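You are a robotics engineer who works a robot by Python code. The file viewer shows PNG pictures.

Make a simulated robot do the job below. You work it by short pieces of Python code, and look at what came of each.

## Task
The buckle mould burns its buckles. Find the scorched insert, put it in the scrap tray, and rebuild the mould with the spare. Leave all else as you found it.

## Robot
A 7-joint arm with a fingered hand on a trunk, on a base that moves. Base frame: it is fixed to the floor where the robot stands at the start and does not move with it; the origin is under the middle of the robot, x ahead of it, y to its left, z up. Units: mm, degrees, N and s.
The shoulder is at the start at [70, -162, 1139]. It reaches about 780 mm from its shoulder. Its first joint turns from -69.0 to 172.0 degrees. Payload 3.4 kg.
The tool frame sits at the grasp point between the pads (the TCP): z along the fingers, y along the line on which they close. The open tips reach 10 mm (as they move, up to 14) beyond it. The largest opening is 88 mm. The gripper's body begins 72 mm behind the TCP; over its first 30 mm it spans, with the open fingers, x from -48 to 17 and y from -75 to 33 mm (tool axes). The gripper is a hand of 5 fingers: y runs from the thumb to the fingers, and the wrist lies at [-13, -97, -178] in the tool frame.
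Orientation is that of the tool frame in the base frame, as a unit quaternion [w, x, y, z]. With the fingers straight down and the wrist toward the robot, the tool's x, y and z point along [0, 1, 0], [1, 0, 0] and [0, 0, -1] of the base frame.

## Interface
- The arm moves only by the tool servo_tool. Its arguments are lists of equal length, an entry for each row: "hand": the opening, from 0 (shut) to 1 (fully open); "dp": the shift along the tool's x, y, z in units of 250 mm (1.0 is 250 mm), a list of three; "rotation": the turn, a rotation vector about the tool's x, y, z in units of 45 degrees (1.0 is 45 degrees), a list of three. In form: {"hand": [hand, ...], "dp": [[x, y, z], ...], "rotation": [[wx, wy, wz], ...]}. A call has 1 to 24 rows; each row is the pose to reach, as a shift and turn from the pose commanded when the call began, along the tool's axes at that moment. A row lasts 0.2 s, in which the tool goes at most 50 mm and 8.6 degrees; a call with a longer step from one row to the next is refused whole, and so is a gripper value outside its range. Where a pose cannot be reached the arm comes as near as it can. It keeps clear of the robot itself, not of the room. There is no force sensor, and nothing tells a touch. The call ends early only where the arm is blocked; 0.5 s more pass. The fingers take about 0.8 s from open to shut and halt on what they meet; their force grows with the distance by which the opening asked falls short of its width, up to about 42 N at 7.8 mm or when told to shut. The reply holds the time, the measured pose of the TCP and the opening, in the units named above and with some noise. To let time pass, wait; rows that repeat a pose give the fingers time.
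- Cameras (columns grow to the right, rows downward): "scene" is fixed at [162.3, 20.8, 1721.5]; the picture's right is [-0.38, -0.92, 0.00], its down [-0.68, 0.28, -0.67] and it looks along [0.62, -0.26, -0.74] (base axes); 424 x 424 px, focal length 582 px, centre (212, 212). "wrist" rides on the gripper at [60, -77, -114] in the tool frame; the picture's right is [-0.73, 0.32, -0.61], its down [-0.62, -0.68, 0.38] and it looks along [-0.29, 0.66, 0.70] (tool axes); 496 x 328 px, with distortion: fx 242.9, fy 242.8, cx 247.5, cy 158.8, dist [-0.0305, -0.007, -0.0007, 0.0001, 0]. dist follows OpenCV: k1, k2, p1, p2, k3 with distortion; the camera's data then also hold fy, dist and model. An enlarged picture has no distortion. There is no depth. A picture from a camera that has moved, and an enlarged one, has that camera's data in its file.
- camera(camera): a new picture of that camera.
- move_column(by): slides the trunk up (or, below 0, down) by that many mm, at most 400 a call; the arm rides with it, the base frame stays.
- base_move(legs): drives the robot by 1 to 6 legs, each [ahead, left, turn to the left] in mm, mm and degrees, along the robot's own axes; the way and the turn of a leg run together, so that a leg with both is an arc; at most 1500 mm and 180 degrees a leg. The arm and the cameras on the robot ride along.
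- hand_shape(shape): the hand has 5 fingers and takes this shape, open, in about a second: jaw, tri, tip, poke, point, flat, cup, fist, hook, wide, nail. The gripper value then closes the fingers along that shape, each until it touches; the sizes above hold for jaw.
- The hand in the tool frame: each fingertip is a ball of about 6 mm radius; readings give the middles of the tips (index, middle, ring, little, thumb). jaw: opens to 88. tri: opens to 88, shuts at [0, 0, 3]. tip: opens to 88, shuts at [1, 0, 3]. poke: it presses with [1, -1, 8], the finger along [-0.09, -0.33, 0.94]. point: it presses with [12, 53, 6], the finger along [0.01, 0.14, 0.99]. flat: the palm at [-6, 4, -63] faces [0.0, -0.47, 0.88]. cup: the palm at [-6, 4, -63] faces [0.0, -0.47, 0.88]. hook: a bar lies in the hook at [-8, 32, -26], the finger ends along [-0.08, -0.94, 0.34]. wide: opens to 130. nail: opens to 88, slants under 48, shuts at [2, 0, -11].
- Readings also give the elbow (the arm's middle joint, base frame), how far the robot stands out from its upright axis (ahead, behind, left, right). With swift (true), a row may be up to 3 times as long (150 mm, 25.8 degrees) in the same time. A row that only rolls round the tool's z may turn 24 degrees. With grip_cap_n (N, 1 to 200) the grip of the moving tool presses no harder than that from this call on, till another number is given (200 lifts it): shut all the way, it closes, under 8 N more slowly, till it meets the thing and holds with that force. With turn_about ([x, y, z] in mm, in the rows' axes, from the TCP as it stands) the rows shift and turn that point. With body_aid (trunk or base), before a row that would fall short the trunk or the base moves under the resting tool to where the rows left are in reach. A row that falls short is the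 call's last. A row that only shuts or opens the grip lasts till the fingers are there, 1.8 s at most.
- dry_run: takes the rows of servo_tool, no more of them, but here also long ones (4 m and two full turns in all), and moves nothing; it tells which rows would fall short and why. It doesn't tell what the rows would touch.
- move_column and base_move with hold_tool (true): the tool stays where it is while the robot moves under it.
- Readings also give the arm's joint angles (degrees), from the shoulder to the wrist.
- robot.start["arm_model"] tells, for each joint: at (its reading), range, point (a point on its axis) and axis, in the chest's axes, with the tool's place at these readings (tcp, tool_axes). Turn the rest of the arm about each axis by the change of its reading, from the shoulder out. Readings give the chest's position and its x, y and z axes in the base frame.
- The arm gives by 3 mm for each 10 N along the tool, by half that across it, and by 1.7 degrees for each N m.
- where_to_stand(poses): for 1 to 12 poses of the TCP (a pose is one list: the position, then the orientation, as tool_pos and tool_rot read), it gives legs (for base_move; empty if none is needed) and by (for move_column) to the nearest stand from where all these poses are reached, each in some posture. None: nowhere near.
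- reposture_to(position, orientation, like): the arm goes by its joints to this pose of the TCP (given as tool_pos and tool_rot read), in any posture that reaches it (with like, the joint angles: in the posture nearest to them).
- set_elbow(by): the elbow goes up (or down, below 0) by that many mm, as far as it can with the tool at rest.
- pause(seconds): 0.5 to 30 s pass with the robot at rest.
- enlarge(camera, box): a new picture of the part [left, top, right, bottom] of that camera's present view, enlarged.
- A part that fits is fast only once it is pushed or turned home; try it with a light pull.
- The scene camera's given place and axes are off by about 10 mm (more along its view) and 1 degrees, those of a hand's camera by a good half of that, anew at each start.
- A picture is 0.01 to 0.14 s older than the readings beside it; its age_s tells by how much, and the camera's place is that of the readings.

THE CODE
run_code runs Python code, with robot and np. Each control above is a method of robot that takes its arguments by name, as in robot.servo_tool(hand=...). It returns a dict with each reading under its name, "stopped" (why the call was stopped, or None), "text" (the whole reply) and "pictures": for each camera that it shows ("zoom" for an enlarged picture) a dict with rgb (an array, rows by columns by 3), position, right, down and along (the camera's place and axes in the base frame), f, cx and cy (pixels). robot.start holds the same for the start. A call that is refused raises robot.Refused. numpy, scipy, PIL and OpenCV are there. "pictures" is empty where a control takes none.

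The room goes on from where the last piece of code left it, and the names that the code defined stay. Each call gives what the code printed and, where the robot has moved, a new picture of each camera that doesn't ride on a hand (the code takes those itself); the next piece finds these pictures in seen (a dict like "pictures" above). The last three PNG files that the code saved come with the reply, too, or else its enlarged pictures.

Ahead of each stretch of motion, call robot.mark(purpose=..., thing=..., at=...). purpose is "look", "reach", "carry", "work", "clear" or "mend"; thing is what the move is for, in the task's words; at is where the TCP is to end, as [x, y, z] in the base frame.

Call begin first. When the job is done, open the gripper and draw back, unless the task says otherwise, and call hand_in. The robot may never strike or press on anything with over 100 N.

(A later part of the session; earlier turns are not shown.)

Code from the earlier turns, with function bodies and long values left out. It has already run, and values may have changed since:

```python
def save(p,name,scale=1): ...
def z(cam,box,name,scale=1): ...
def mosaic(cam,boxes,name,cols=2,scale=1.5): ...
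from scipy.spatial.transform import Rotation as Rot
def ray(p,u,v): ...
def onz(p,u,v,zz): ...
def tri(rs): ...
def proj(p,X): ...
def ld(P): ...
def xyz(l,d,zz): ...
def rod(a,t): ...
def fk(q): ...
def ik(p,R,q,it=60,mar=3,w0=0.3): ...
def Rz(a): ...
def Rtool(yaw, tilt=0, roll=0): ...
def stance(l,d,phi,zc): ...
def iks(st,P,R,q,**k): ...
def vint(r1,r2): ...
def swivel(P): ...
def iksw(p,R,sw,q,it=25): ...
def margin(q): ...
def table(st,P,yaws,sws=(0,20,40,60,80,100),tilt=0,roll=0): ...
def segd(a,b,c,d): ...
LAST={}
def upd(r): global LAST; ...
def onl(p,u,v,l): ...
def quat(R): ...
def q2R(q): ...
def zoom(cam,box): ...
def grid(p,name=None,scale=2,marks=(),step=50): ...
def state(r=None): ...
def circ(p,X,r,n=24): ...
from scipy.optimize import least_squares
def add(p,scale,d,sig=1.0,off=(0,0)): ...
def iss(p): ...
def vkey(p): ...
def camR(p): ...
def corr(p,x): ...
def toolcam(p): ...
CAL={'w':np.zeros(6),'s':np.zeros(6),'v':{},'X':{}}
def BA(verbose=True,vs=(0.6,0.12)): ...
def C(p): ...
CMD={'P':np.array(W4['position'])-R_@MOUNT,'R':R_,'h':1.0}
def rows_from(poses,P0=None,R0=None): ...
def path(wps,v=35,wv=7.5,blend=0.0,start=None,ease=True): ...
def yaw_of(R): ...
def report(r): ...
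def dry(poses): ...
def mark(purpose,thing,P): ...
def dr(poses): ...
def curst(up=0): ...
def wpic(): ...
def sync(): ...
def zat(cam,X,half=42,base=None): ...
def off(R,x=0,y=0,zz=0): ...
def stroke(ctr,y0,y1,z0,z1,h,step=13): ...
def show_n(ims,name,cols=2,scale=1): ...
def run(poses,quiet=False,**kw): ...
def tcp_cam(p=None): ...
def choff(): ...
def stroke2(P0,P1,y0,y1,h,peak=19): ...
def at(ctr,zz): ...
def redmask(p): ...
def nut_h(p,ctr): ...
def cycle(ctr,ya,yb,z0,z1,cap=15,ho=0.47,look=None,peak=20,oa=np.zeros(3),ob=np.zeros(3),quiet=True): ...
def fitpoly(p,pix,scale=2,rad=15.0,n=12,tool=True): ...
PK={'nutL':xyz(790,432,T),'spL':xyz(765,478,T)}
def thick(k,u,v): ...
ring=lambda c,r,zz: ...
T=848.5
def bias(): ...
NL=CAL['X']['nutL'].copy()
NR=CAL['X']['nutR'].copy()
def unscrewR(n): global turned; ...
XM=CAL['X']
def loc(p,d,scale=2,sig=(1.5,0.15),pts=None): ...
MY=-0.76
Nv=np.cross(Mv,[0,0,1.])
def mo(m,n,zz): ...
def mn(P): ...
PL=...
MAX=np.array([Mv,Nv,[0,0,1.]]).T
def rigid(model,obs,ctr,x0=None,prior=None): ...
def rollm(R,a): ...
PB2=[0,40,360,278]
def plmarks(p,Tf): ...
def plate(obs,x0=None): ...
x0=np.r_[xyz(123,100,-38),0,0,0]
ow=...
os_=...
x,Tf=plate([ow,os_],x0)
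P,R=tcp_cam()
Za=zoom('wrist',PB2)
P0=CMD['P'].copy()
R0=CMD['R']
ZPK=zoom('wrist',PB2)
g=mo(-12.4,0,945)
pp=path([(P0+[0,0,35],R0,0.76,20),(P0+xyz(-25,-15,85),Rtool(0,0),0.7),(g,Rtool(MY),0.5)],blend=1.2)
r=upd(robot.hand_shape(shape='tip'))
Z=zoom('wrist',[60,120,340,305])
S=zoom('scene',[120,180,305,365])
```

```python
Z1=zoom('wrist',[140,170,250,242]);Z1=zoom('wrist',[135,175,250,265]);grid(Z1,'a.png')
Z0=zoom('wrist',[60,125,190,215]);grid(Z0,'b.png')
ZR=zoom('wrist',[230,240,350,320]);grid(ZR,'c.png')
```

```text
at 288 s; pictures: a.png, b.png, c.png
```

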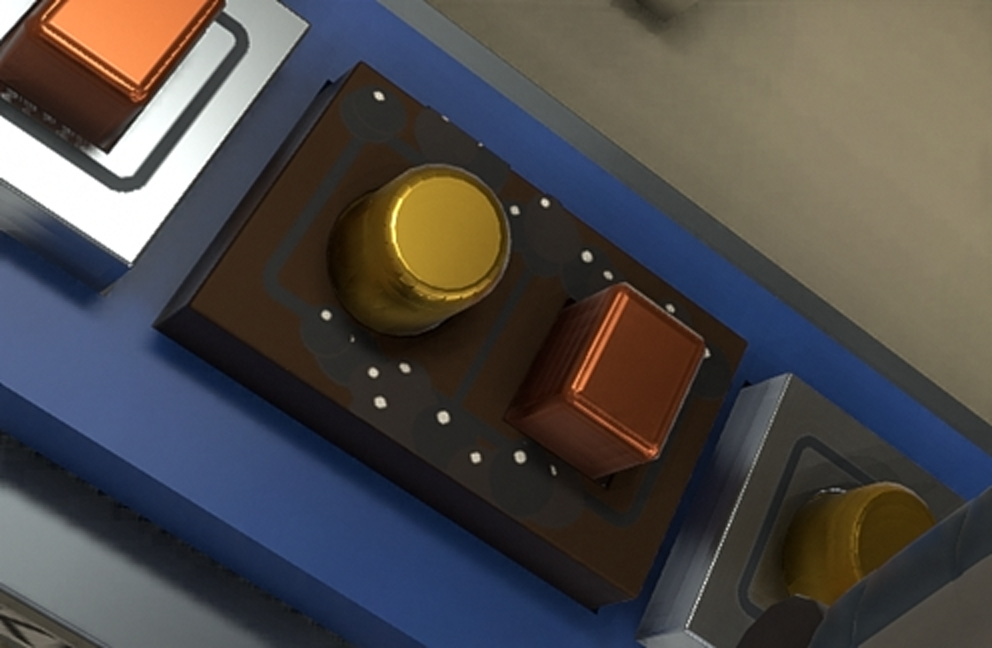

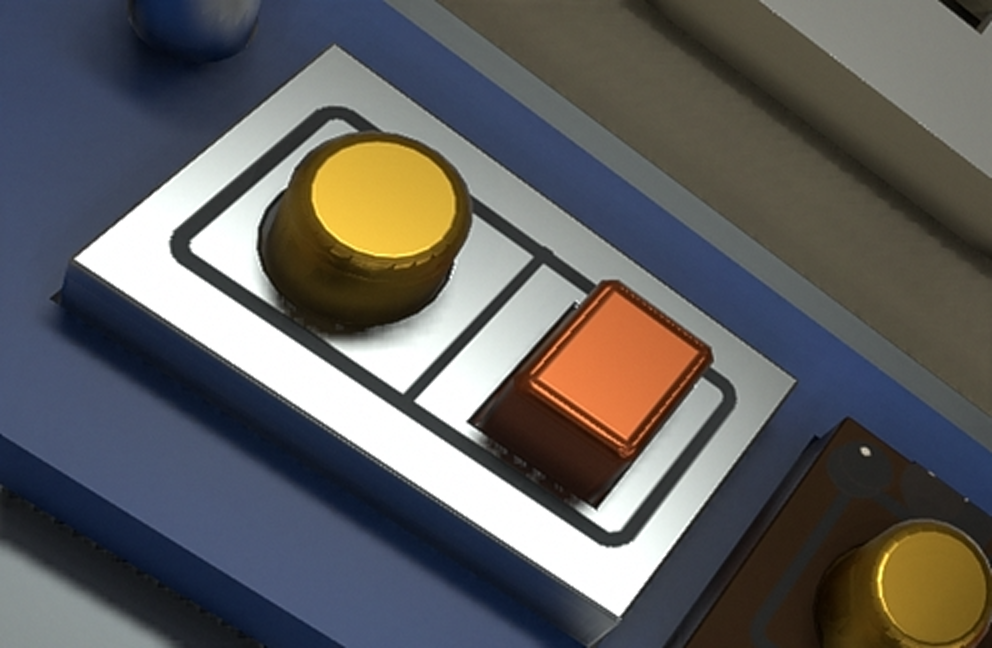

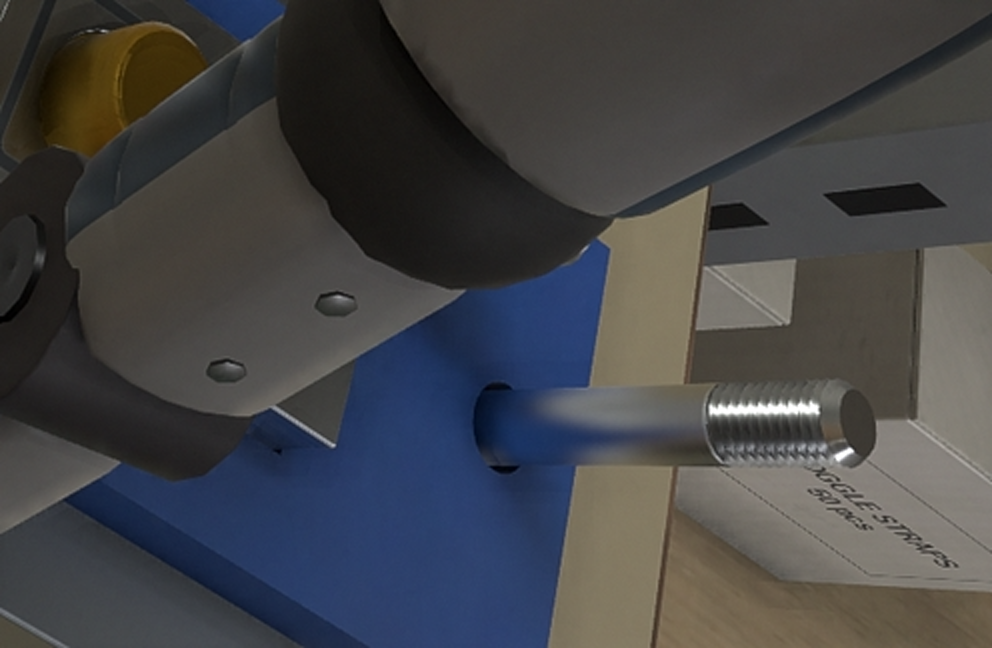

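```python
def loc2(obs,sig=(1.5,0.15),quiet=False):
    # obs: list of (picture, scale, [(X,u,v),...]) from one standstill
    def f(x):
        r=[proj(corr(p,CAL['w']+x),X)-[(u+.5)/sc-.5,(v+.5)/sc-.5] for p,sc,d in obs for X,u,v in d]
        return np.r_[np.ravel(r),x/([sig[0]]*3+[sig[1]]*3)]
    s=least_squares(f,np.zeros(6));p=obs[0][0]
    for o in obs: CAL['v'][vkey(o[0])]=s.x
    q=corr(p,CAL['w']+s.x);tc=corr(toolcam(p),CAL['w']);R=camR(q)@camR(tc).T;P=q['position']-R@tc['position']
    if not quiet: print('loc: shift',ld(camR(p)@s.x[:3]),'rot',s.x[3:],'res',np.abs(s.fun[:-6]).max().round(1),'tcp(mn)',mn(P),'bias(mn)',MAX.T@(P-CMD['P']),'rot err',MAX.T@Rot.from_matrix(R@CMD['R'].T).as_rotvec(degrees=True))
    return P,R
def oz(p,u,v,zz,sc=2): return mn(onz(C(p),(u+.5)/sc-.5,(v+.5)/sc-.5,zz))
print(vkey(Z0),vkey(Z1),vkey(ZR))
print('stud',oz(ZR,857,426,930.8),oz(ZR,497,428,882.5))
for nm,p,cs in (('I1',Z0,((73,259),(336,44),(798,381),(621,618))),('I2',Z1,((192,303),(361,62),(747,343),(634,597)))):
    print(nm,[oz(p,u,v,890.7)[:2] for u,v in cs])
for zz in (898,900,902):
    print(zz,'round1',oz(Z0,384,196,zz),'round2',oz(Z1,449,233,zz),'sq1',[oz(Z0,u,v,zz)[:2] for u,v in ((529,380),(613,291),(701,353),(626,447))],'sq2',[oz(Z1,u,v,zz)[:2] for u,v in ((584,392),(628,293),(697,341),(653,447))])
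print('sq hole',[oz(Z0,u,v,890.7)[:2] for u,v in ((468,423),(577,303),(597,508))],'round hole',oz(Z0,357,245,890.7),oz(Z0,256,240,890.7))
print('pocket',oz(Z1,152,327,882.5),oz(Z1,330,80,882.5),oz(Z1,596,611,882.5),oz(Z0,50,299,882.5))
```

```text
(np.float64(707.2), np.float64(-115.4), np.float64(1058.8)) (np.float64(707.2), np.float64(-115.4), np.float64(1058.8)) (np.float64(707.2), np.float64(-115.4), np.float64(1058.8))
stud [-121.97   -0.87  930.8 ] [-120.54   -1.4   882.5 ]
I1 [array([ 89.44, -16.01]), array([89.27, 15.3 ]), array([33.87, 15.2 ]), array([ 33.94, -15.99])]
I2 [array([ 27.25, -16.07]), array([27.26, 15.1 ]), array([-28.32,  15.04]), array([-28.11, -16.45])]
898 round1 [ 74.91   1.64 898.  ] round2 [ 10.91   1.34 898.  ] sq1 [array([54.48, -5.  ]), array([54.12,  7.33]), array([43.88,  7.43]), array([43.82, -5.01])] sq2 [array([-10.1 ,  -4.42]), array([-9.53,  7.56]), array([-19.3 ,   7.71]), array([-19.8 ,  -5.08])]
900 round1 [ 74.61   0.67 900.  ] round2 [ 11.39   0.37 900.  ] sq1 [array([54.43, -5.89]), array([54.08,  6.29]), array([43.96,  6.39]), array([43.9, -5.9])] sq2 [array([-9.36, -5.32]), array([-8.8 ,  6.52]), array([-18.45,   6.67]), array([-18.94,  -5.97])]
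902 round1 [ 74.3  -0.3 902. ] round2 [ 11.88  -0.59 902.  ] sq1 [array([54.38, -6.78]), array([54.03,  5.25]), array([44.04,  5.35]), array([43.98, -6.79])] sq2 [array([-8.62, -6.21]), array([-8.07,  5.47]), array([-17.6 ,   5.62]), array([-18.08,  -6.85])]
sq hole [array([56.21, -8.63]), array([56.13,  7.74]), array([42.05, -8.48])] round hole [ 74.46  -0.43 890.7 ] [ 80.75  -5.54 890.7 ]
pocket [ 27.99 -17.17 882.5 ] [ 27.82  15.52 882.5 ] [-28.4  -16.95 882.5 ] [ 89.98 -17.07 882.5 ]
at 288 s; pictures: none, as the robot has not moved
```

```python
IN={}
for i,m0 in ((1,62.1),(2,0),(3,-62.1)):
    for k,(a,b_) in {'FL':(1,-1),'BL':(1,1),'BR':(-1,1),'FR':(-1,-1)}.items(): IN['%d%s'%(i,k)]=mo(m0+27.75*a,15.65*b_,890.7)
Pt,Rt=loc2([(Z0,2,[(IN['1FL'],73,259),(IN['1BL'],336,44),(IN['1BR'],798,381),(IN['1FR'],621,618)]),(Z1,2,[(IN['2FL'],192,303),(IN['2BL'],361,62),(IN['2BR'],747,343),(IN['2FR'],634,597)]),(ZR,2,[(XM['studR'],857,426)])])
b=Pt-CMD['P'];assert np.linalg.norm(b)<4
RI=Rtool(MY)
g=mo(-12.6,0,901.0)-b
pp=path([(g+[0,0,14],RI,0.32),(g,RI,0.30,8)],v=16,blend=0.5)
r=run(pp);print(mn(tcp_cam()[0]),r['fingertips'])
CB=[160,150,320,255]
Za=zoom('wrist',CB);grid(Za,'a.png')
```

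```text
loc: shift [ 0.14  0.5  -0.12] rot [ 0.11 -0.09 -0.09] res 0.8 tcp(mn) [-13.94   2.92 945.76] bias(mn) [-1.54  2.92  0.76] rot err [-0.03 -0.04  0.24]
t 292.1 tcp [545.52 458.13 901.4 ] err [-0.5  -0.87  1.16] rot err [ 0.02 -0.11  0.09] yaw -0.7 gap 23.4 q [  6.  21. -36.  96. -12. -67.  61.] elbow [ 332.  196. 1115.] chest z 1407.0
[-12.8   -3.55 900.58] [[0.5, 18.1, 3.2], [-7.2, -2.6, -39.3], [-21.0, -5.9, -47.0], [-30.3, -7.3, -51.8], [0.1, -17.7, 1.9]]
at 292 s; pictures: scene, a.png
```

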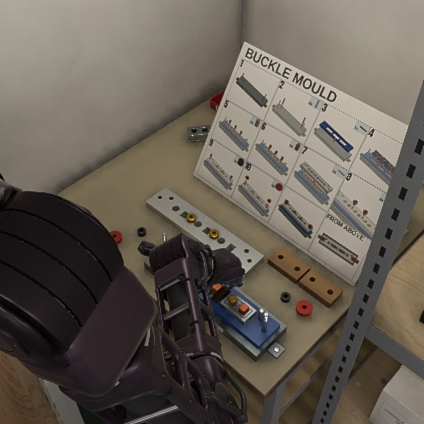

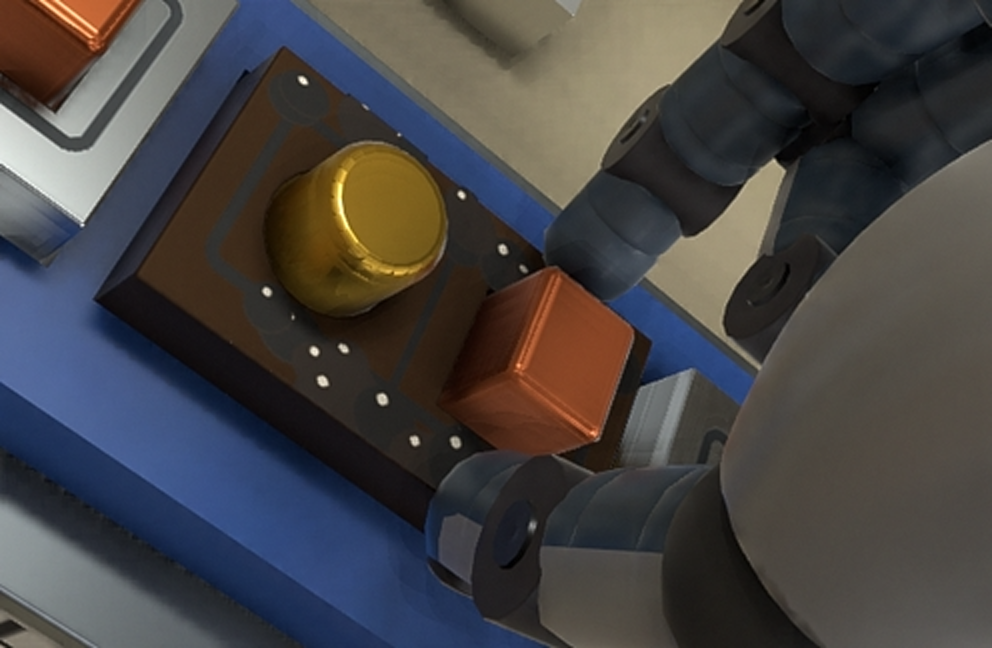

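```python
Pt,Rt=loc2([(Za,2,[(IN['2FL'],137,273),(IN['2BL'],283,45),(IN['2BR'],651,339),(IN['1FR'],84,225),(IN['3BL'],693,369)])])
e=mo(-12.6,0,901.0)-Pt;assert np.linalg.norm(e)<5
r=run([(CMD['P']+e,RI,0.30)]*2);print(mn(tcp_cam()[0]))
Za=zoom('wrist',CB);grid(Za,'a.png',marks=[proj(C(Za),IN[k]) for k in IN])
```

```text
loc: shift [0.22 1.31 0.56] rot [0.02 0.01 0.07] res 1.6 tcp(mn) [-12.52  -2.2  901.15] bias(mn) [-1.46  0.73  0.91] rot err [-0.06 -0.1   0.08]
t 292.8 tcp [545.48 461.49 900.7 ] err [-0.42  0.3   0.61] rot err [ 0.02 -0.11  0.09] yaw -0.7 gap 25.7 q [  6.  21. -36.  95. -11. -67.  61.] elbow [ 336.  199. 1116.] chest z 1407.0
[-12.12  -0.75 900.71]
at 293 s; pictures: scene, a.png
```

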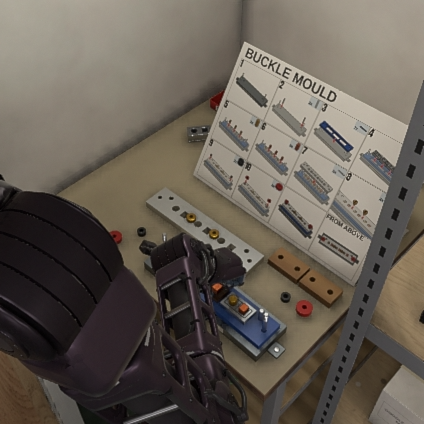

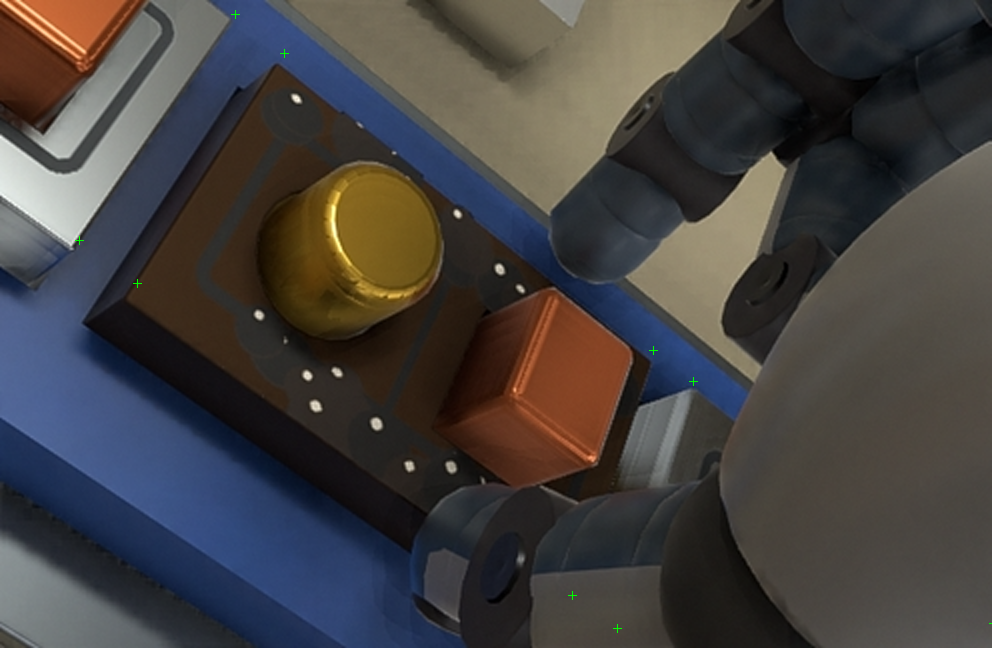

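```python
g=CMD['P']-0.3*Nv
r=run([(g,RI,0.0)],grip_cap_n=9);print(mn(tcp_cam()[0]),r['fingertips'])
Za=zoom('wrist',CB);GSQ=dict(CMD)
mark('carry','square core',xyz(488,545,T+29))
r=run(path([(g+[0,0,28],RI,0)],v=6));print(mn(tcp_cam()[0]),r['fingertips'])
Zb=zoom('wrist',CB);grid(Za,'a.png');grid(Zb,'b.png');grid(zoom('scene',[190,255,250,315]),'c.png')
```

```text
t 293.8 tcp [546.47 461.48 902.2 ] err [0.56 0.59 2.11] rot err [-0.09 -0.14  0.09] yaw -0.7 gap 11.6 q [  6.  21. -36.  95. -11. -67.  61.] elbow [ 336.  199. 1116.] chest z 1407.0
[-13.28   1.39 900.42] [[1.1, 12.3, 4.4], [-7.2, -2.6, -39.3], [-21.0, -5.9, -47.0], [-31.0, -7.2, -52.9], [-0.9, -14.5, 2.6]]
t 295.5 tcp [546.15 459.71 930.  ] err [ 0.23 -1.19  1.91] rot err [ 0.02 -0.11  0.09] yaw -0.7 gap 9.6 q [  6.  22. -36. 101. -10. -72.  59.] elbow [ 327.  200. 1118.] chest z 1407.0
[-12.15  -1.21 928.16] [[0.2, 10.0, 3.5], [-7.8, -1.7, -49.0], [-20.6, -3.8, -55.0], [-30.9, -5.0, -59.5], [0.2, -11.4, 1.7]]
at 296 s; pictures: scene, a.png, b.png, c.png
```

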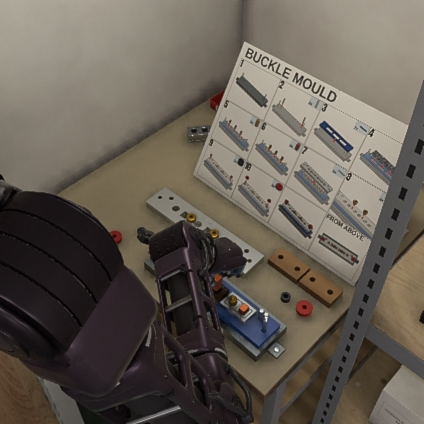

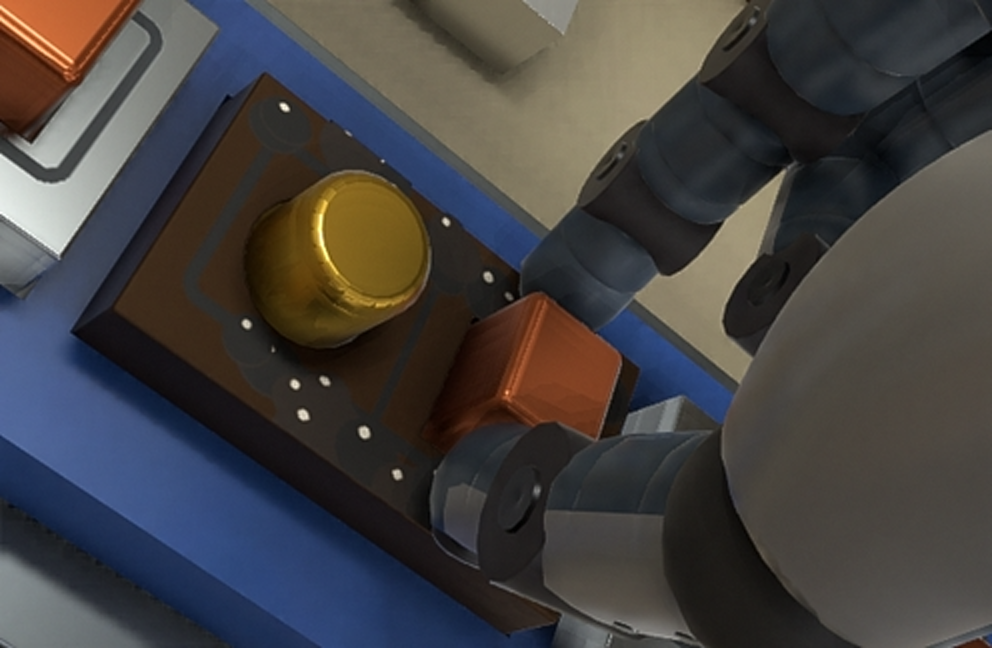

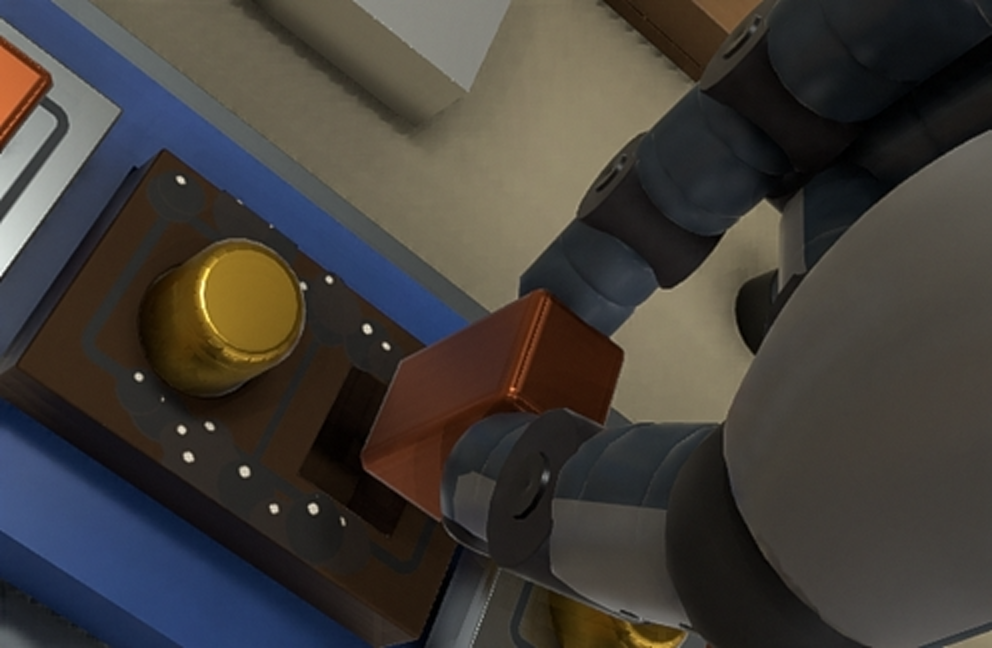

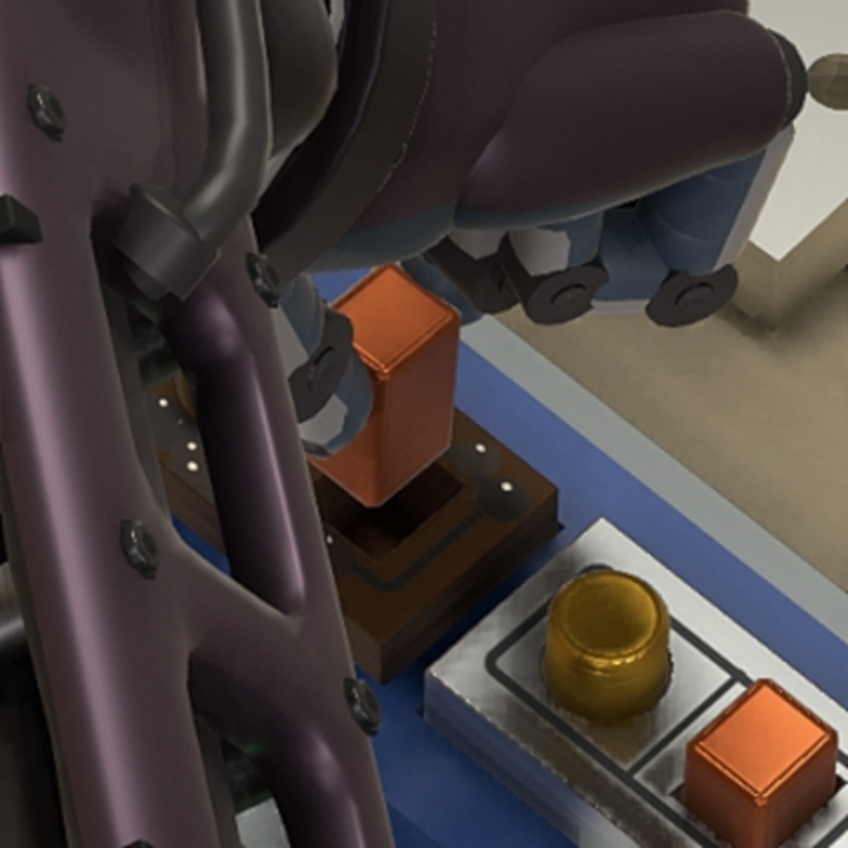

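```python
def ztool(p,X,u,v,fix,val,sc=2):
    o,d=ray(corr(toolcam(p),CAL['w']),(u+.5)/sc-.5,(v+.5)/sc-.5);return o+d*(val-o[fix])/d[fix]
tcz=corr(toolcam(Zb),CAL['w'])
def f(x):
    R=Rot.from_rotvec(np.radians(x[3:6])).as_matrix();L=x[6];a,b_=5.7,6.7
    pts=[((a,-b_,0.3),(513,398)),((a,b_,0.3),(540,291)),((-a,b_,0.3),(622,351)),((a,-b_,L-0.3),(364,466)),((a,b_,L-0.3),(402,362))]
    return np.r_[np.ravel([proj(tcz,x[:3]+R@np.array(X))-(np.array(uv)+.5)/2+.5 for X,uv in pts]),(x[2]+0.7)/0.7,x[3:6]/3]
s=least_squares(f,[0,0,-1,0,0,0,30]);print(s.x,np.abs(s.fun).max())
```

```text
[-0.18 -0.73 -0.77  4.74  1.7  -2.62 25.3 ] 1.5797421904622457
at 296 s; pictures: none, as the robot has not moved
```

```python
Pt,Rt=loc2([(Zb,2,[(IN['2FL'],17,362),(IN['2BL'],164,148),(IN['1BR'],121,110)])])
Sc=zoom('scene',[190,255,250,315])
print('scene check',[oz(Sc,u,v,890.7)[:2] for u,v in ((603,518),(425,671),(558,490))],mn(IN['3BL'])[:2],mn(IN['3FL'])[:2],mn(IN['2BR'])[:2])
def f(x):
    R=Rot.from_rotvec(MAX@np.radians(x[3:6])).as_matrix();L=x[6];a,b_=5.7,6.7;c0=mo(*x[:3])
    W=lambda m,n,zz:c0+R@(MAX@np.array([m,n,-zz]))
    pw=[((a,-b_,0.3),(513,398)),((a,b_,0.3),(540,291)),((-a,b_,0.3),(622,351)),((a,-b_,L-0.3),(364,466)),((a,b_,L-0.3),(402,362))]
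    psc=[((-a,-b_,0.3),(385,372)),((-a,b_,0.3),(459,314)),((a,b_,0.3),(393,263)),((-a,-b_,L-0.3),(375,505)),((-a,b_,L-0.3),(452,449))]
    return np.r_[np.ravel([proj(C(Zb),W(*X))-(np.array(uv)+.5)/2+.5 for X,uv in pw]+[proj(C(Sc),W(*X))-(np.array(uv)+.5)/2+.5 for X,uv in psc])]
s=least_squares(f,[-12,0,929,0,0,0,28]);print(s.x,np.abs(s.fun).max())
```

```text
loc: shift [-0.6   1.41 -0.3 ] rot [ 0.02  0.02 -0.03] res 1.1 tcp(mn) [-12.75   0.26 927.91] bias(mn) [-1.61  1.29 -0.18] rot err [-0.03 -0.15  0.18]
scene check [array([-35.12,  15.06]), array([-34.74, -16.55]), array([-28.29,  14.22])] [-34.35  15.65] [-34.35 -15.65] [-27.75  15.65]
[-13.1   -0.45 928.1    3.72  -0.19   0.3   26.57] 3.744894879183363
at 296 s; pictures: 432_zoom.png
```

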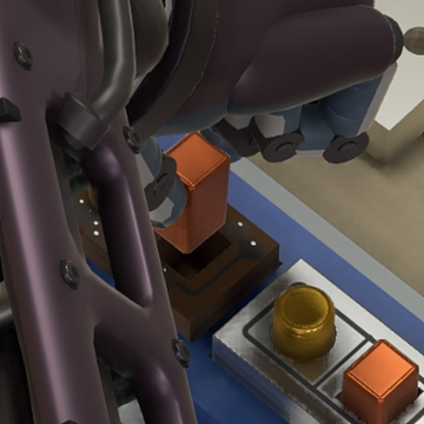

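```python
RK=Rtool(MY,3.7);g=xyz(488,547,T+28.2)
mark('carry','square core',g)
P0=CMD['P'].copy()
r=run(path([(P0+xyz(-2,25,8),RK,0),(xyz(492,545,925),RK,0),(g+[0,0,10],RK,0,18),(g,RK,0,5)],v=25,blend=0.9));print(ld(tcp_cam()[0]),r['fingertips'])
Za=zoom('wrist',CB);Sa=zoom('scene',[245,255,305,315]);show_n([Zb,Za],'a.png',scale=1.5);grid(Sa,'b.png')
```

```text
t 297.8 tcp [487.24 546.99 878.6 ] err [-0.76 -0.01  1.9 ] rot err [-0.03 -0.05  0.09] yaw -0.7 gap 9.6 q [ 14.  25. -33.  76.  -6. -49.  58.] elbow [ 328.  237. 1135.] chest z 1407.1
[485.87 549.3  876.4 ] [[0.2, 10.0, 3.5], [-7.8, -1.7, -49.0], [-20.6, -3.8, -55.0], [-30.9, -5.0, -59.5], [0.2, -11.4, 1.7]]
at 298 s; pictures: scene, a.png, b.png
```

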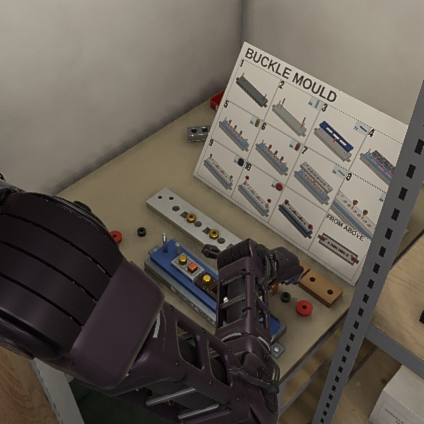

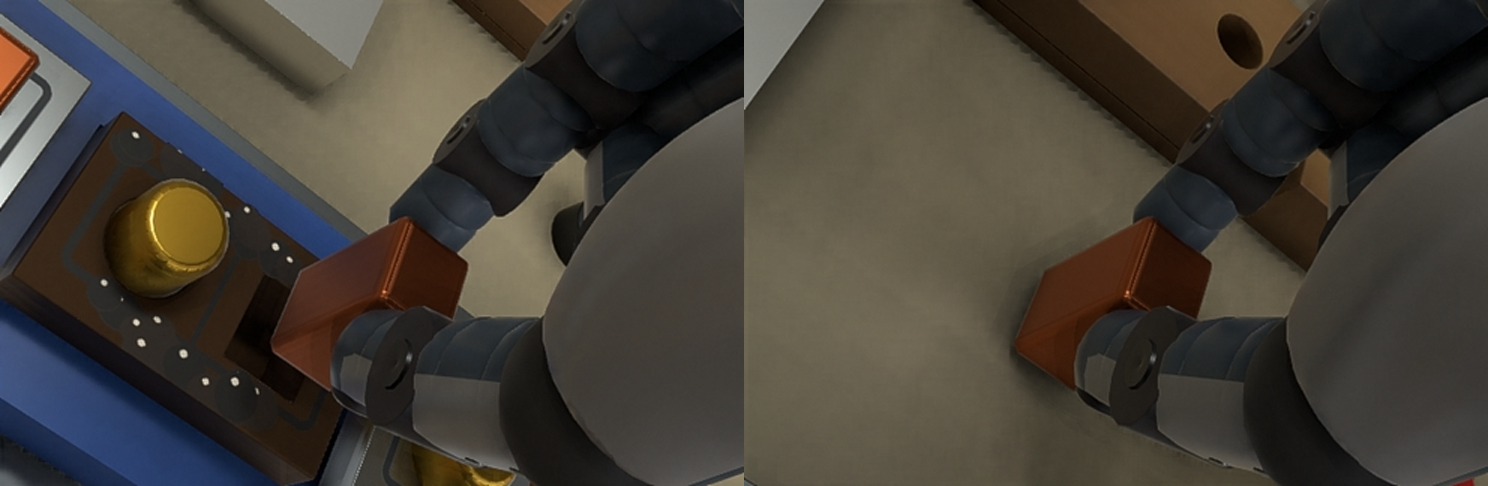

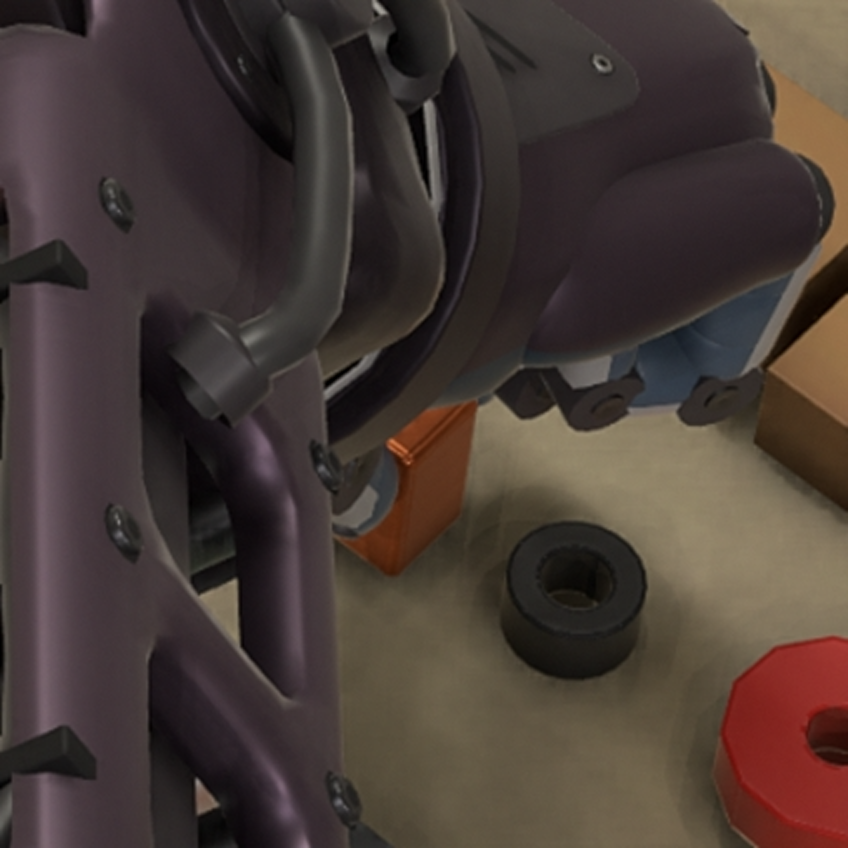

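```python
print('bottom corner by scene', [ld(onz(C(Sa),392/2,574/2,zz)) for zz in (848.5,851.5)],'spacer',ld(onz(C(Sa),577/2,577/2,T+11)),ld(PK['spR']))
r=run(path([(CMD['P']-[0,0,2],RK,0)],v=2));print(ld(tcp_cam()[0]),r['fingertips'])
Zc=zoom('wrist',CB);Sb=zoom('scene',[245,255,305,315]);show_n([Za,Zc],'a.png',scale=1.5);show_n([Sa,Sb],'b.png',scale=1.7)
```

```text
bottom corner by scene [array([480.87, 542.9 , 848.5 ]), array([479.78, 541.17, 851.5 ])] spacer [459.4  552.49 859.5 ] [459.16 551.22 859.5 ]
t 298.7 tcp [487.2  549.59 876.8 ] err [-0.8   2.59  2.1 ] rot err [-0.03 -0.05  0.09] yaw -0.7 gap 9.6 q [ 14.  24. -33.  76.  -6. -49.  58.] elbow [ 328.  242. 1134.] chest z 1407.1
[485.21 548.03 875.87] [[0.2, 10.0, 3.5], [-7.8, -1.7, -49.0], [-20.6, -3.8, -55.0], [-30.9, -5.0, -59.5], [0.2, -11.4, 1.7]]
at 299 s; pictures: scene, a.png, b.png
```

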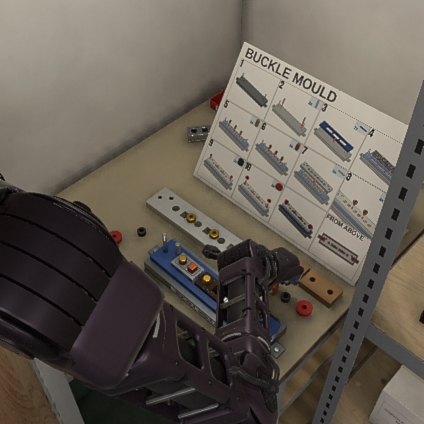

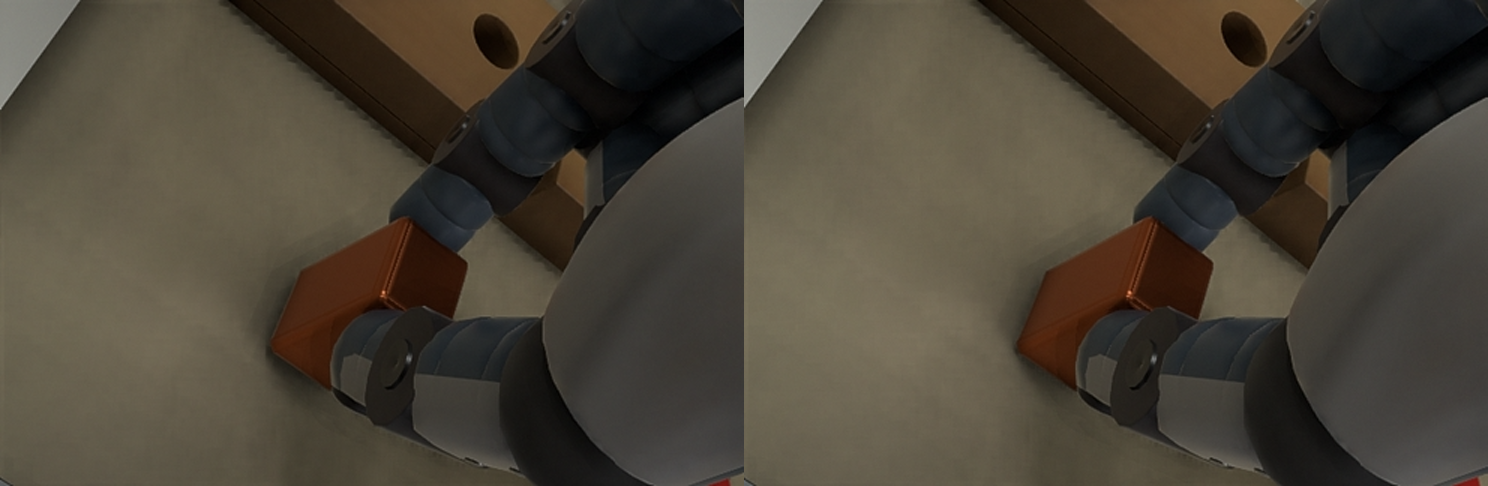

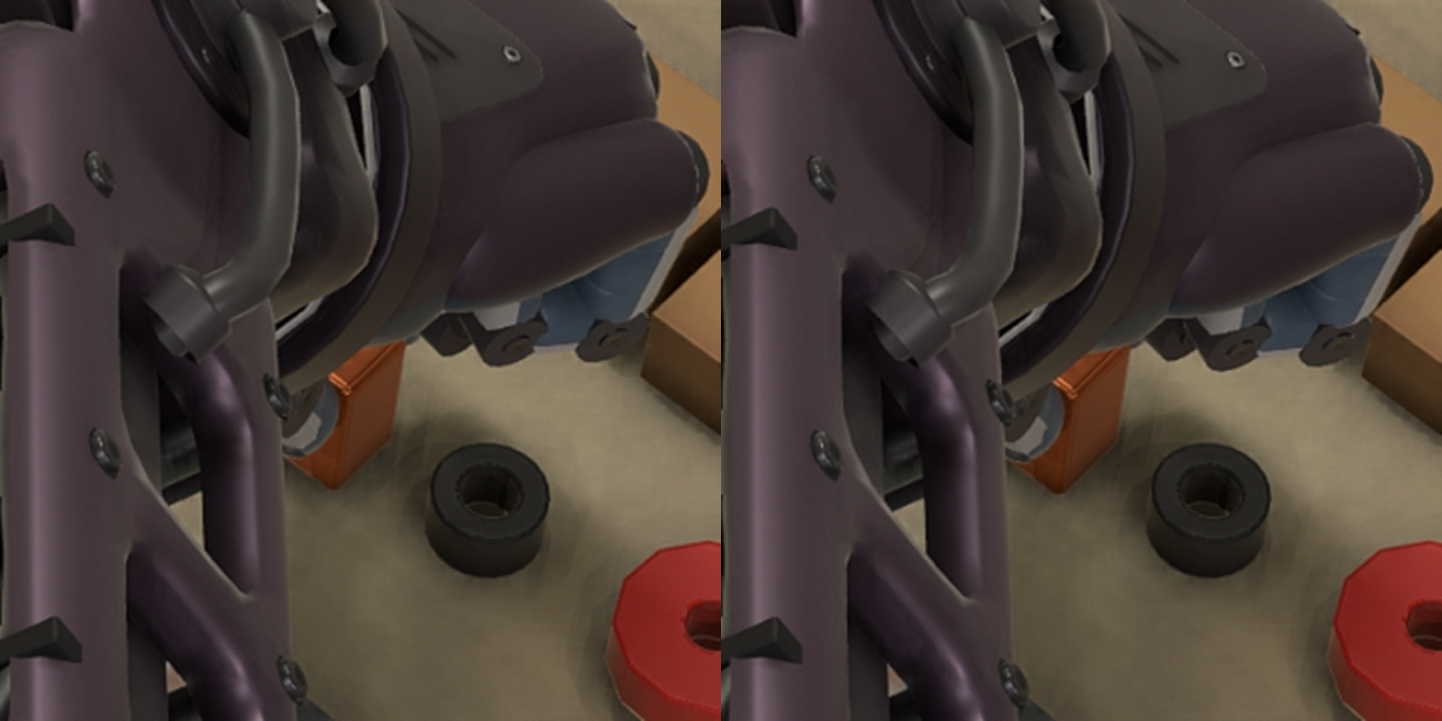

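```python
P0=CMD['P']+[0,0,0.6]
mark('clear','square core',P0+[0,0,40])
r=run([(P0,RK,0.29)],quiet=True)
ZSQ=zoom('wrist',CB);PK['sq_cmd']=P0.copy();grid(ZSQ,'a.png')
g=mo(12.4,0,901.0)+xyz(1.0,-0.3,-0.5)
mark('reach','round core of the scorched insert',g)
r=run(path([(P0+[0,0,22],RK,0.30,14),(P0+xyz(10,-10,55),RK,0.31),(g+[0,0,30],RI,0.31),(g,RI,0.30,9)],blend=0.9));print(mn(tcp_cam()[0]),r['fingertips'])
Za=zoom('wrist',[120,130,320,262]);grid(Za,'b.png',marks=[proj(C(Za),IN[k]) for k in IN])
```

```text
t 302.7 tcp [569.25 461.21 900.2 ] err [-1.19 -0.73 -0.3 ] rot err [-0.18 -0.27 -0.04] yaw -0.8 gap 24.2 q [  8.  18. -38.  92. -13. -68.  62.] elbow [ 356.  203. 1114.] chest z 1409.3
[ 11.83   0.5  900.61] [[0.1, 19.5, 4.2], [-6.7, -2.3, -40.8], [-21.0, -5.6, -47.4], [-30.6, -7.1, -51.7], [0.3, -20.2, 3.1]]
at 303 s; pictures: scene, a.png, b.png
```

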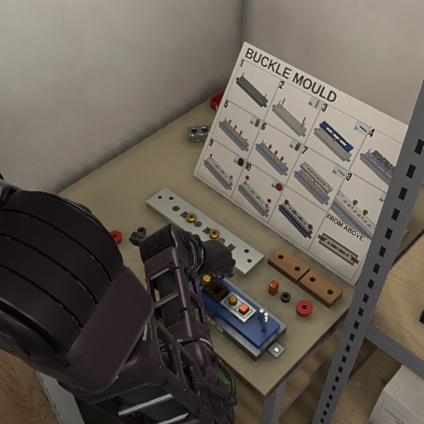

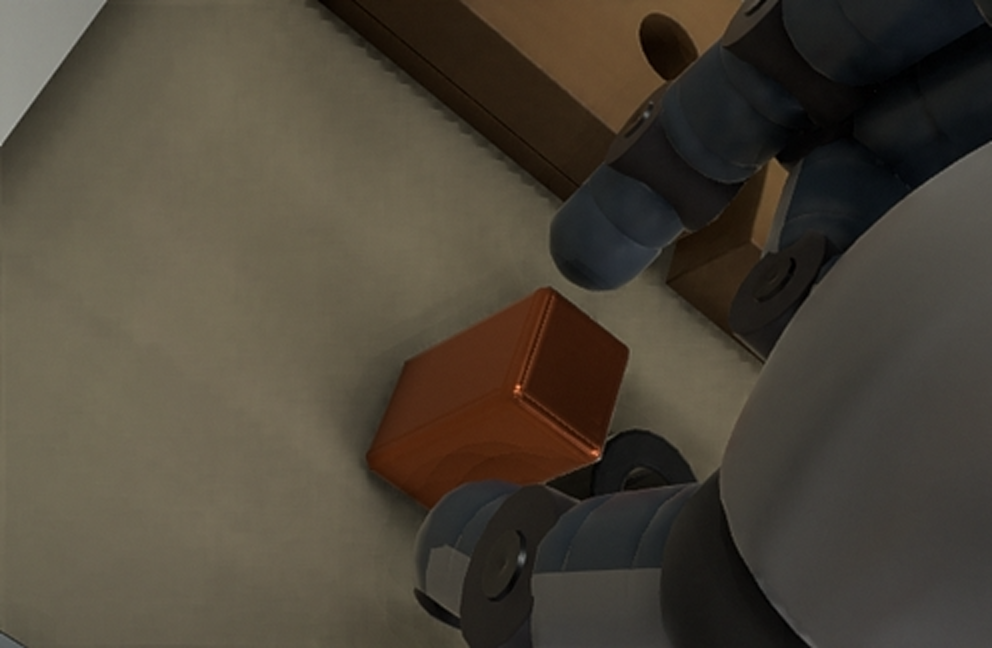

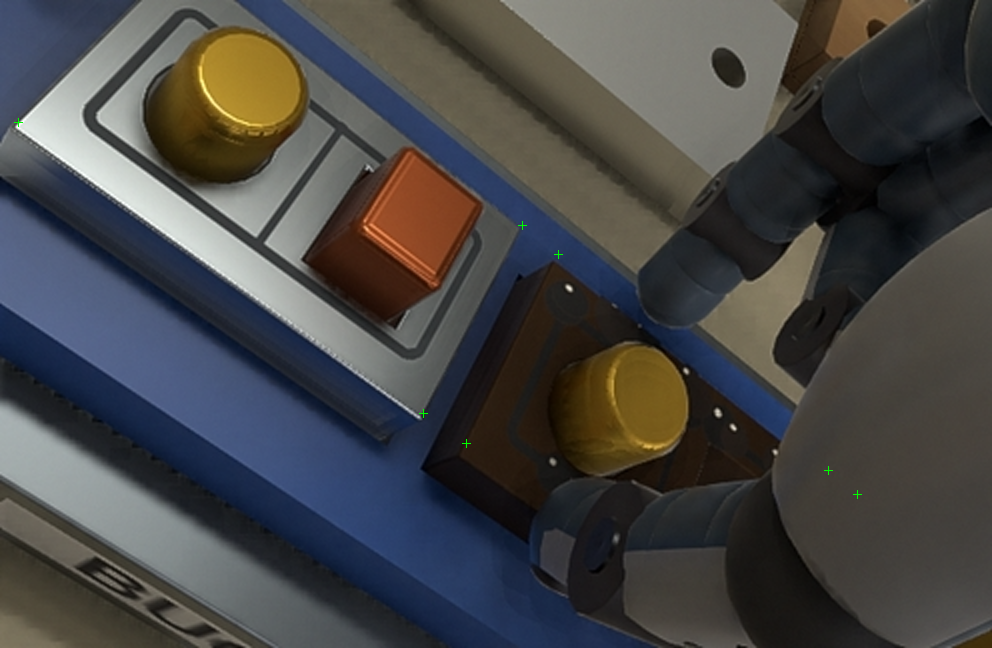

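```python
Pt,Rt=loc2([(Za,2,[(IN['1FL'],15,127),(IN['1FR'],420,420),(IN['1BR'],519,231),(IN['2BL'],554,261),(IN['2FL'],462,452)])])
e=mo(12.3,0.2,900.9)-Pt;assert np.linalg.norm(e)<4
g=CMD['P']+e
r=run([(g,RI,0.24),(g,RI,0.0)],grip_cap_n=9);print(mn(tcp_cam()[0]),r['fingertips'])
Za=zoom('wrist',CB)
mark('carry','round core',xyz(517,545,T+29))
r=run(path([(g+[0,0,28],RI,0)],v=6));print(mn(tcp_cam()[0]),r['fingertips'])
Zb=zoom('wrist',CB);show_n([Za,Zb],'a.png',scale=1.5);Sc=zoom('scene',[180,245,240,305]);grid(Sc,'b.png')
```

```text
loc: shift [0.15 0.62 0.33] rot [ 0.07  0.02 -0.1 ] res 0.9 tcp(mn) [ 12.02   1.31 901.06] bias(mn) [-1.37  1.62  0.56] rot err [-0.34 -0.24  0.25]
t 304.0 tcp [568.92 460.96 900.5 ] err [-1.8   0.13  0.16] rot err [-0.29 -0.3  -0.04] yaw -0.8 gap 17.4 q [  8.  18. -38.  92. -13. -68.  62.] elbow [ 356.  203. 1114.] chest z 1409.3
[ 11.56   0.33 900.85] [[1.2, 11.0, 2.4], [-6.4, -3.2, -45.7], [-21.2, -5.3, -51.1], [-29.7, -7.4, -56.0], [0.6, -13.0, 2.4]]
t 305.9 tcp [570.71 461.62 929.4 ] err [-0.02  0.79  1.06] rot err [-0.18 -0.27 -0.04] yaw -0.8 gap 12.0 q [  8.  19. -37.  98. -12. -73.  60.] elbow [ 350.  208. 1118.] chest z 1409.3
[ 10.6    0.38 928.03] [[1.3, 10.7, 2.3], [-6.9, -2.4, -46.2], [-21.1, -4.2, -53.1], [-31.0, -4.7, -57.5], [0.6, -13.0, 2.4]]
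at 306 s; pictures: scene, a.png, b.png
```

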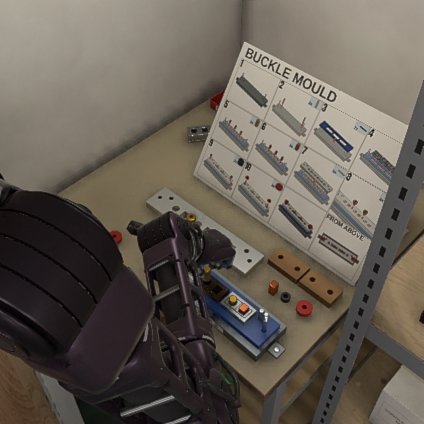

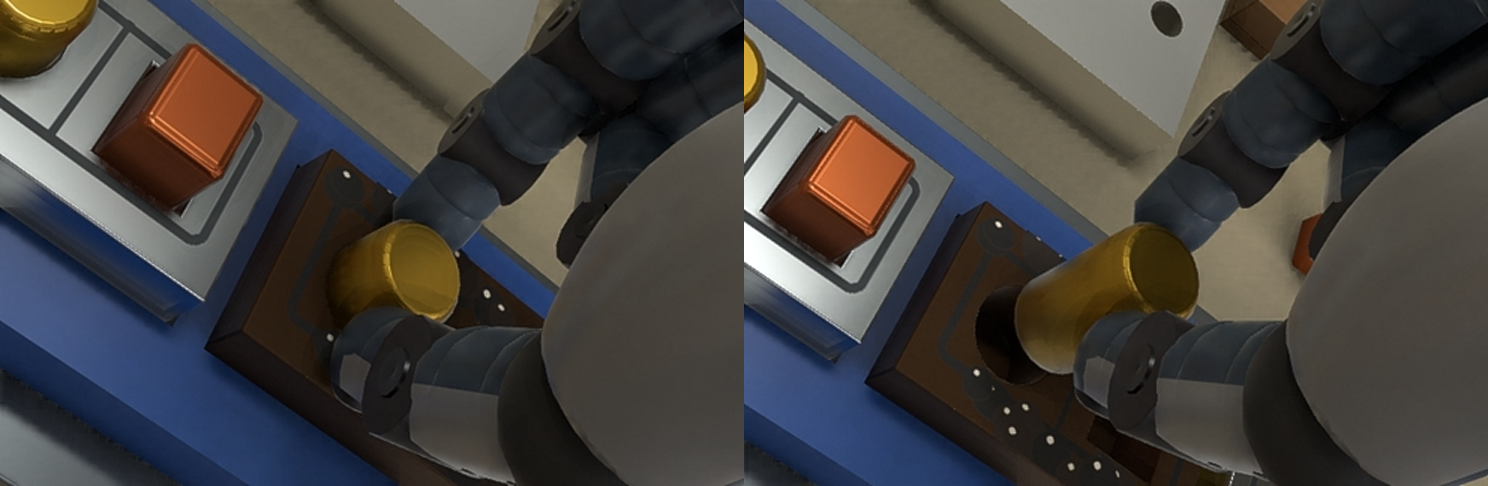

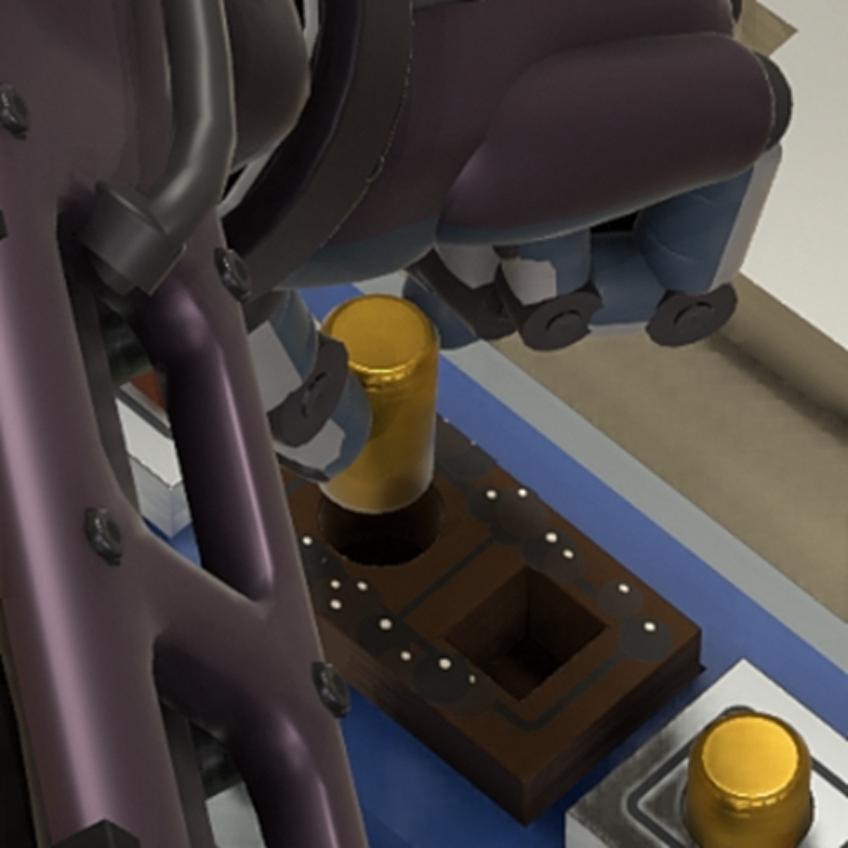

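```python
RK2=Rtool(MY,1.0);g=xyz(518,545,875.3)
P0=CMD['P'].copy()
r=run(path([(P0+xyz(-2,25,8),RK2,0),(xyz(521,542,925),RK2,0),(g+[0,0,10],RK2,0,18),(g,RK2,0,4)],v=25,blend=0.9));print(ld(tcp_cam()[0]),r['fingertips'])
Za=zoom('wrist',CB);Sa=zoom('scene',[235,250,295,310]);show_n([Zb,Za],'a.png',scale=1.5);grid(Sa,'b.png')
```

```text
t 308.3 tcp [517.62 545.76 876.3 ] err [-0.38  0.76  1.  ] rot err [ 0.08 -0.07  0.09] yaw -0.7 gap 13.0 q [ 17.  21. -34.  73.  -5. -52.  56.] elbow [ 352.  247. 1131.] chest z 1406.7
[517.34 546.29 874.89] [[1.2, 9.8, 2.9], [-6.9, -2.4, -46.2], [-21.2, -3.6, -51.7], [-31.0, -4.7, -57.5], [0.6, -13.0, 2.4]]
at 308 s; pictures: scene, a.png, b.png
```

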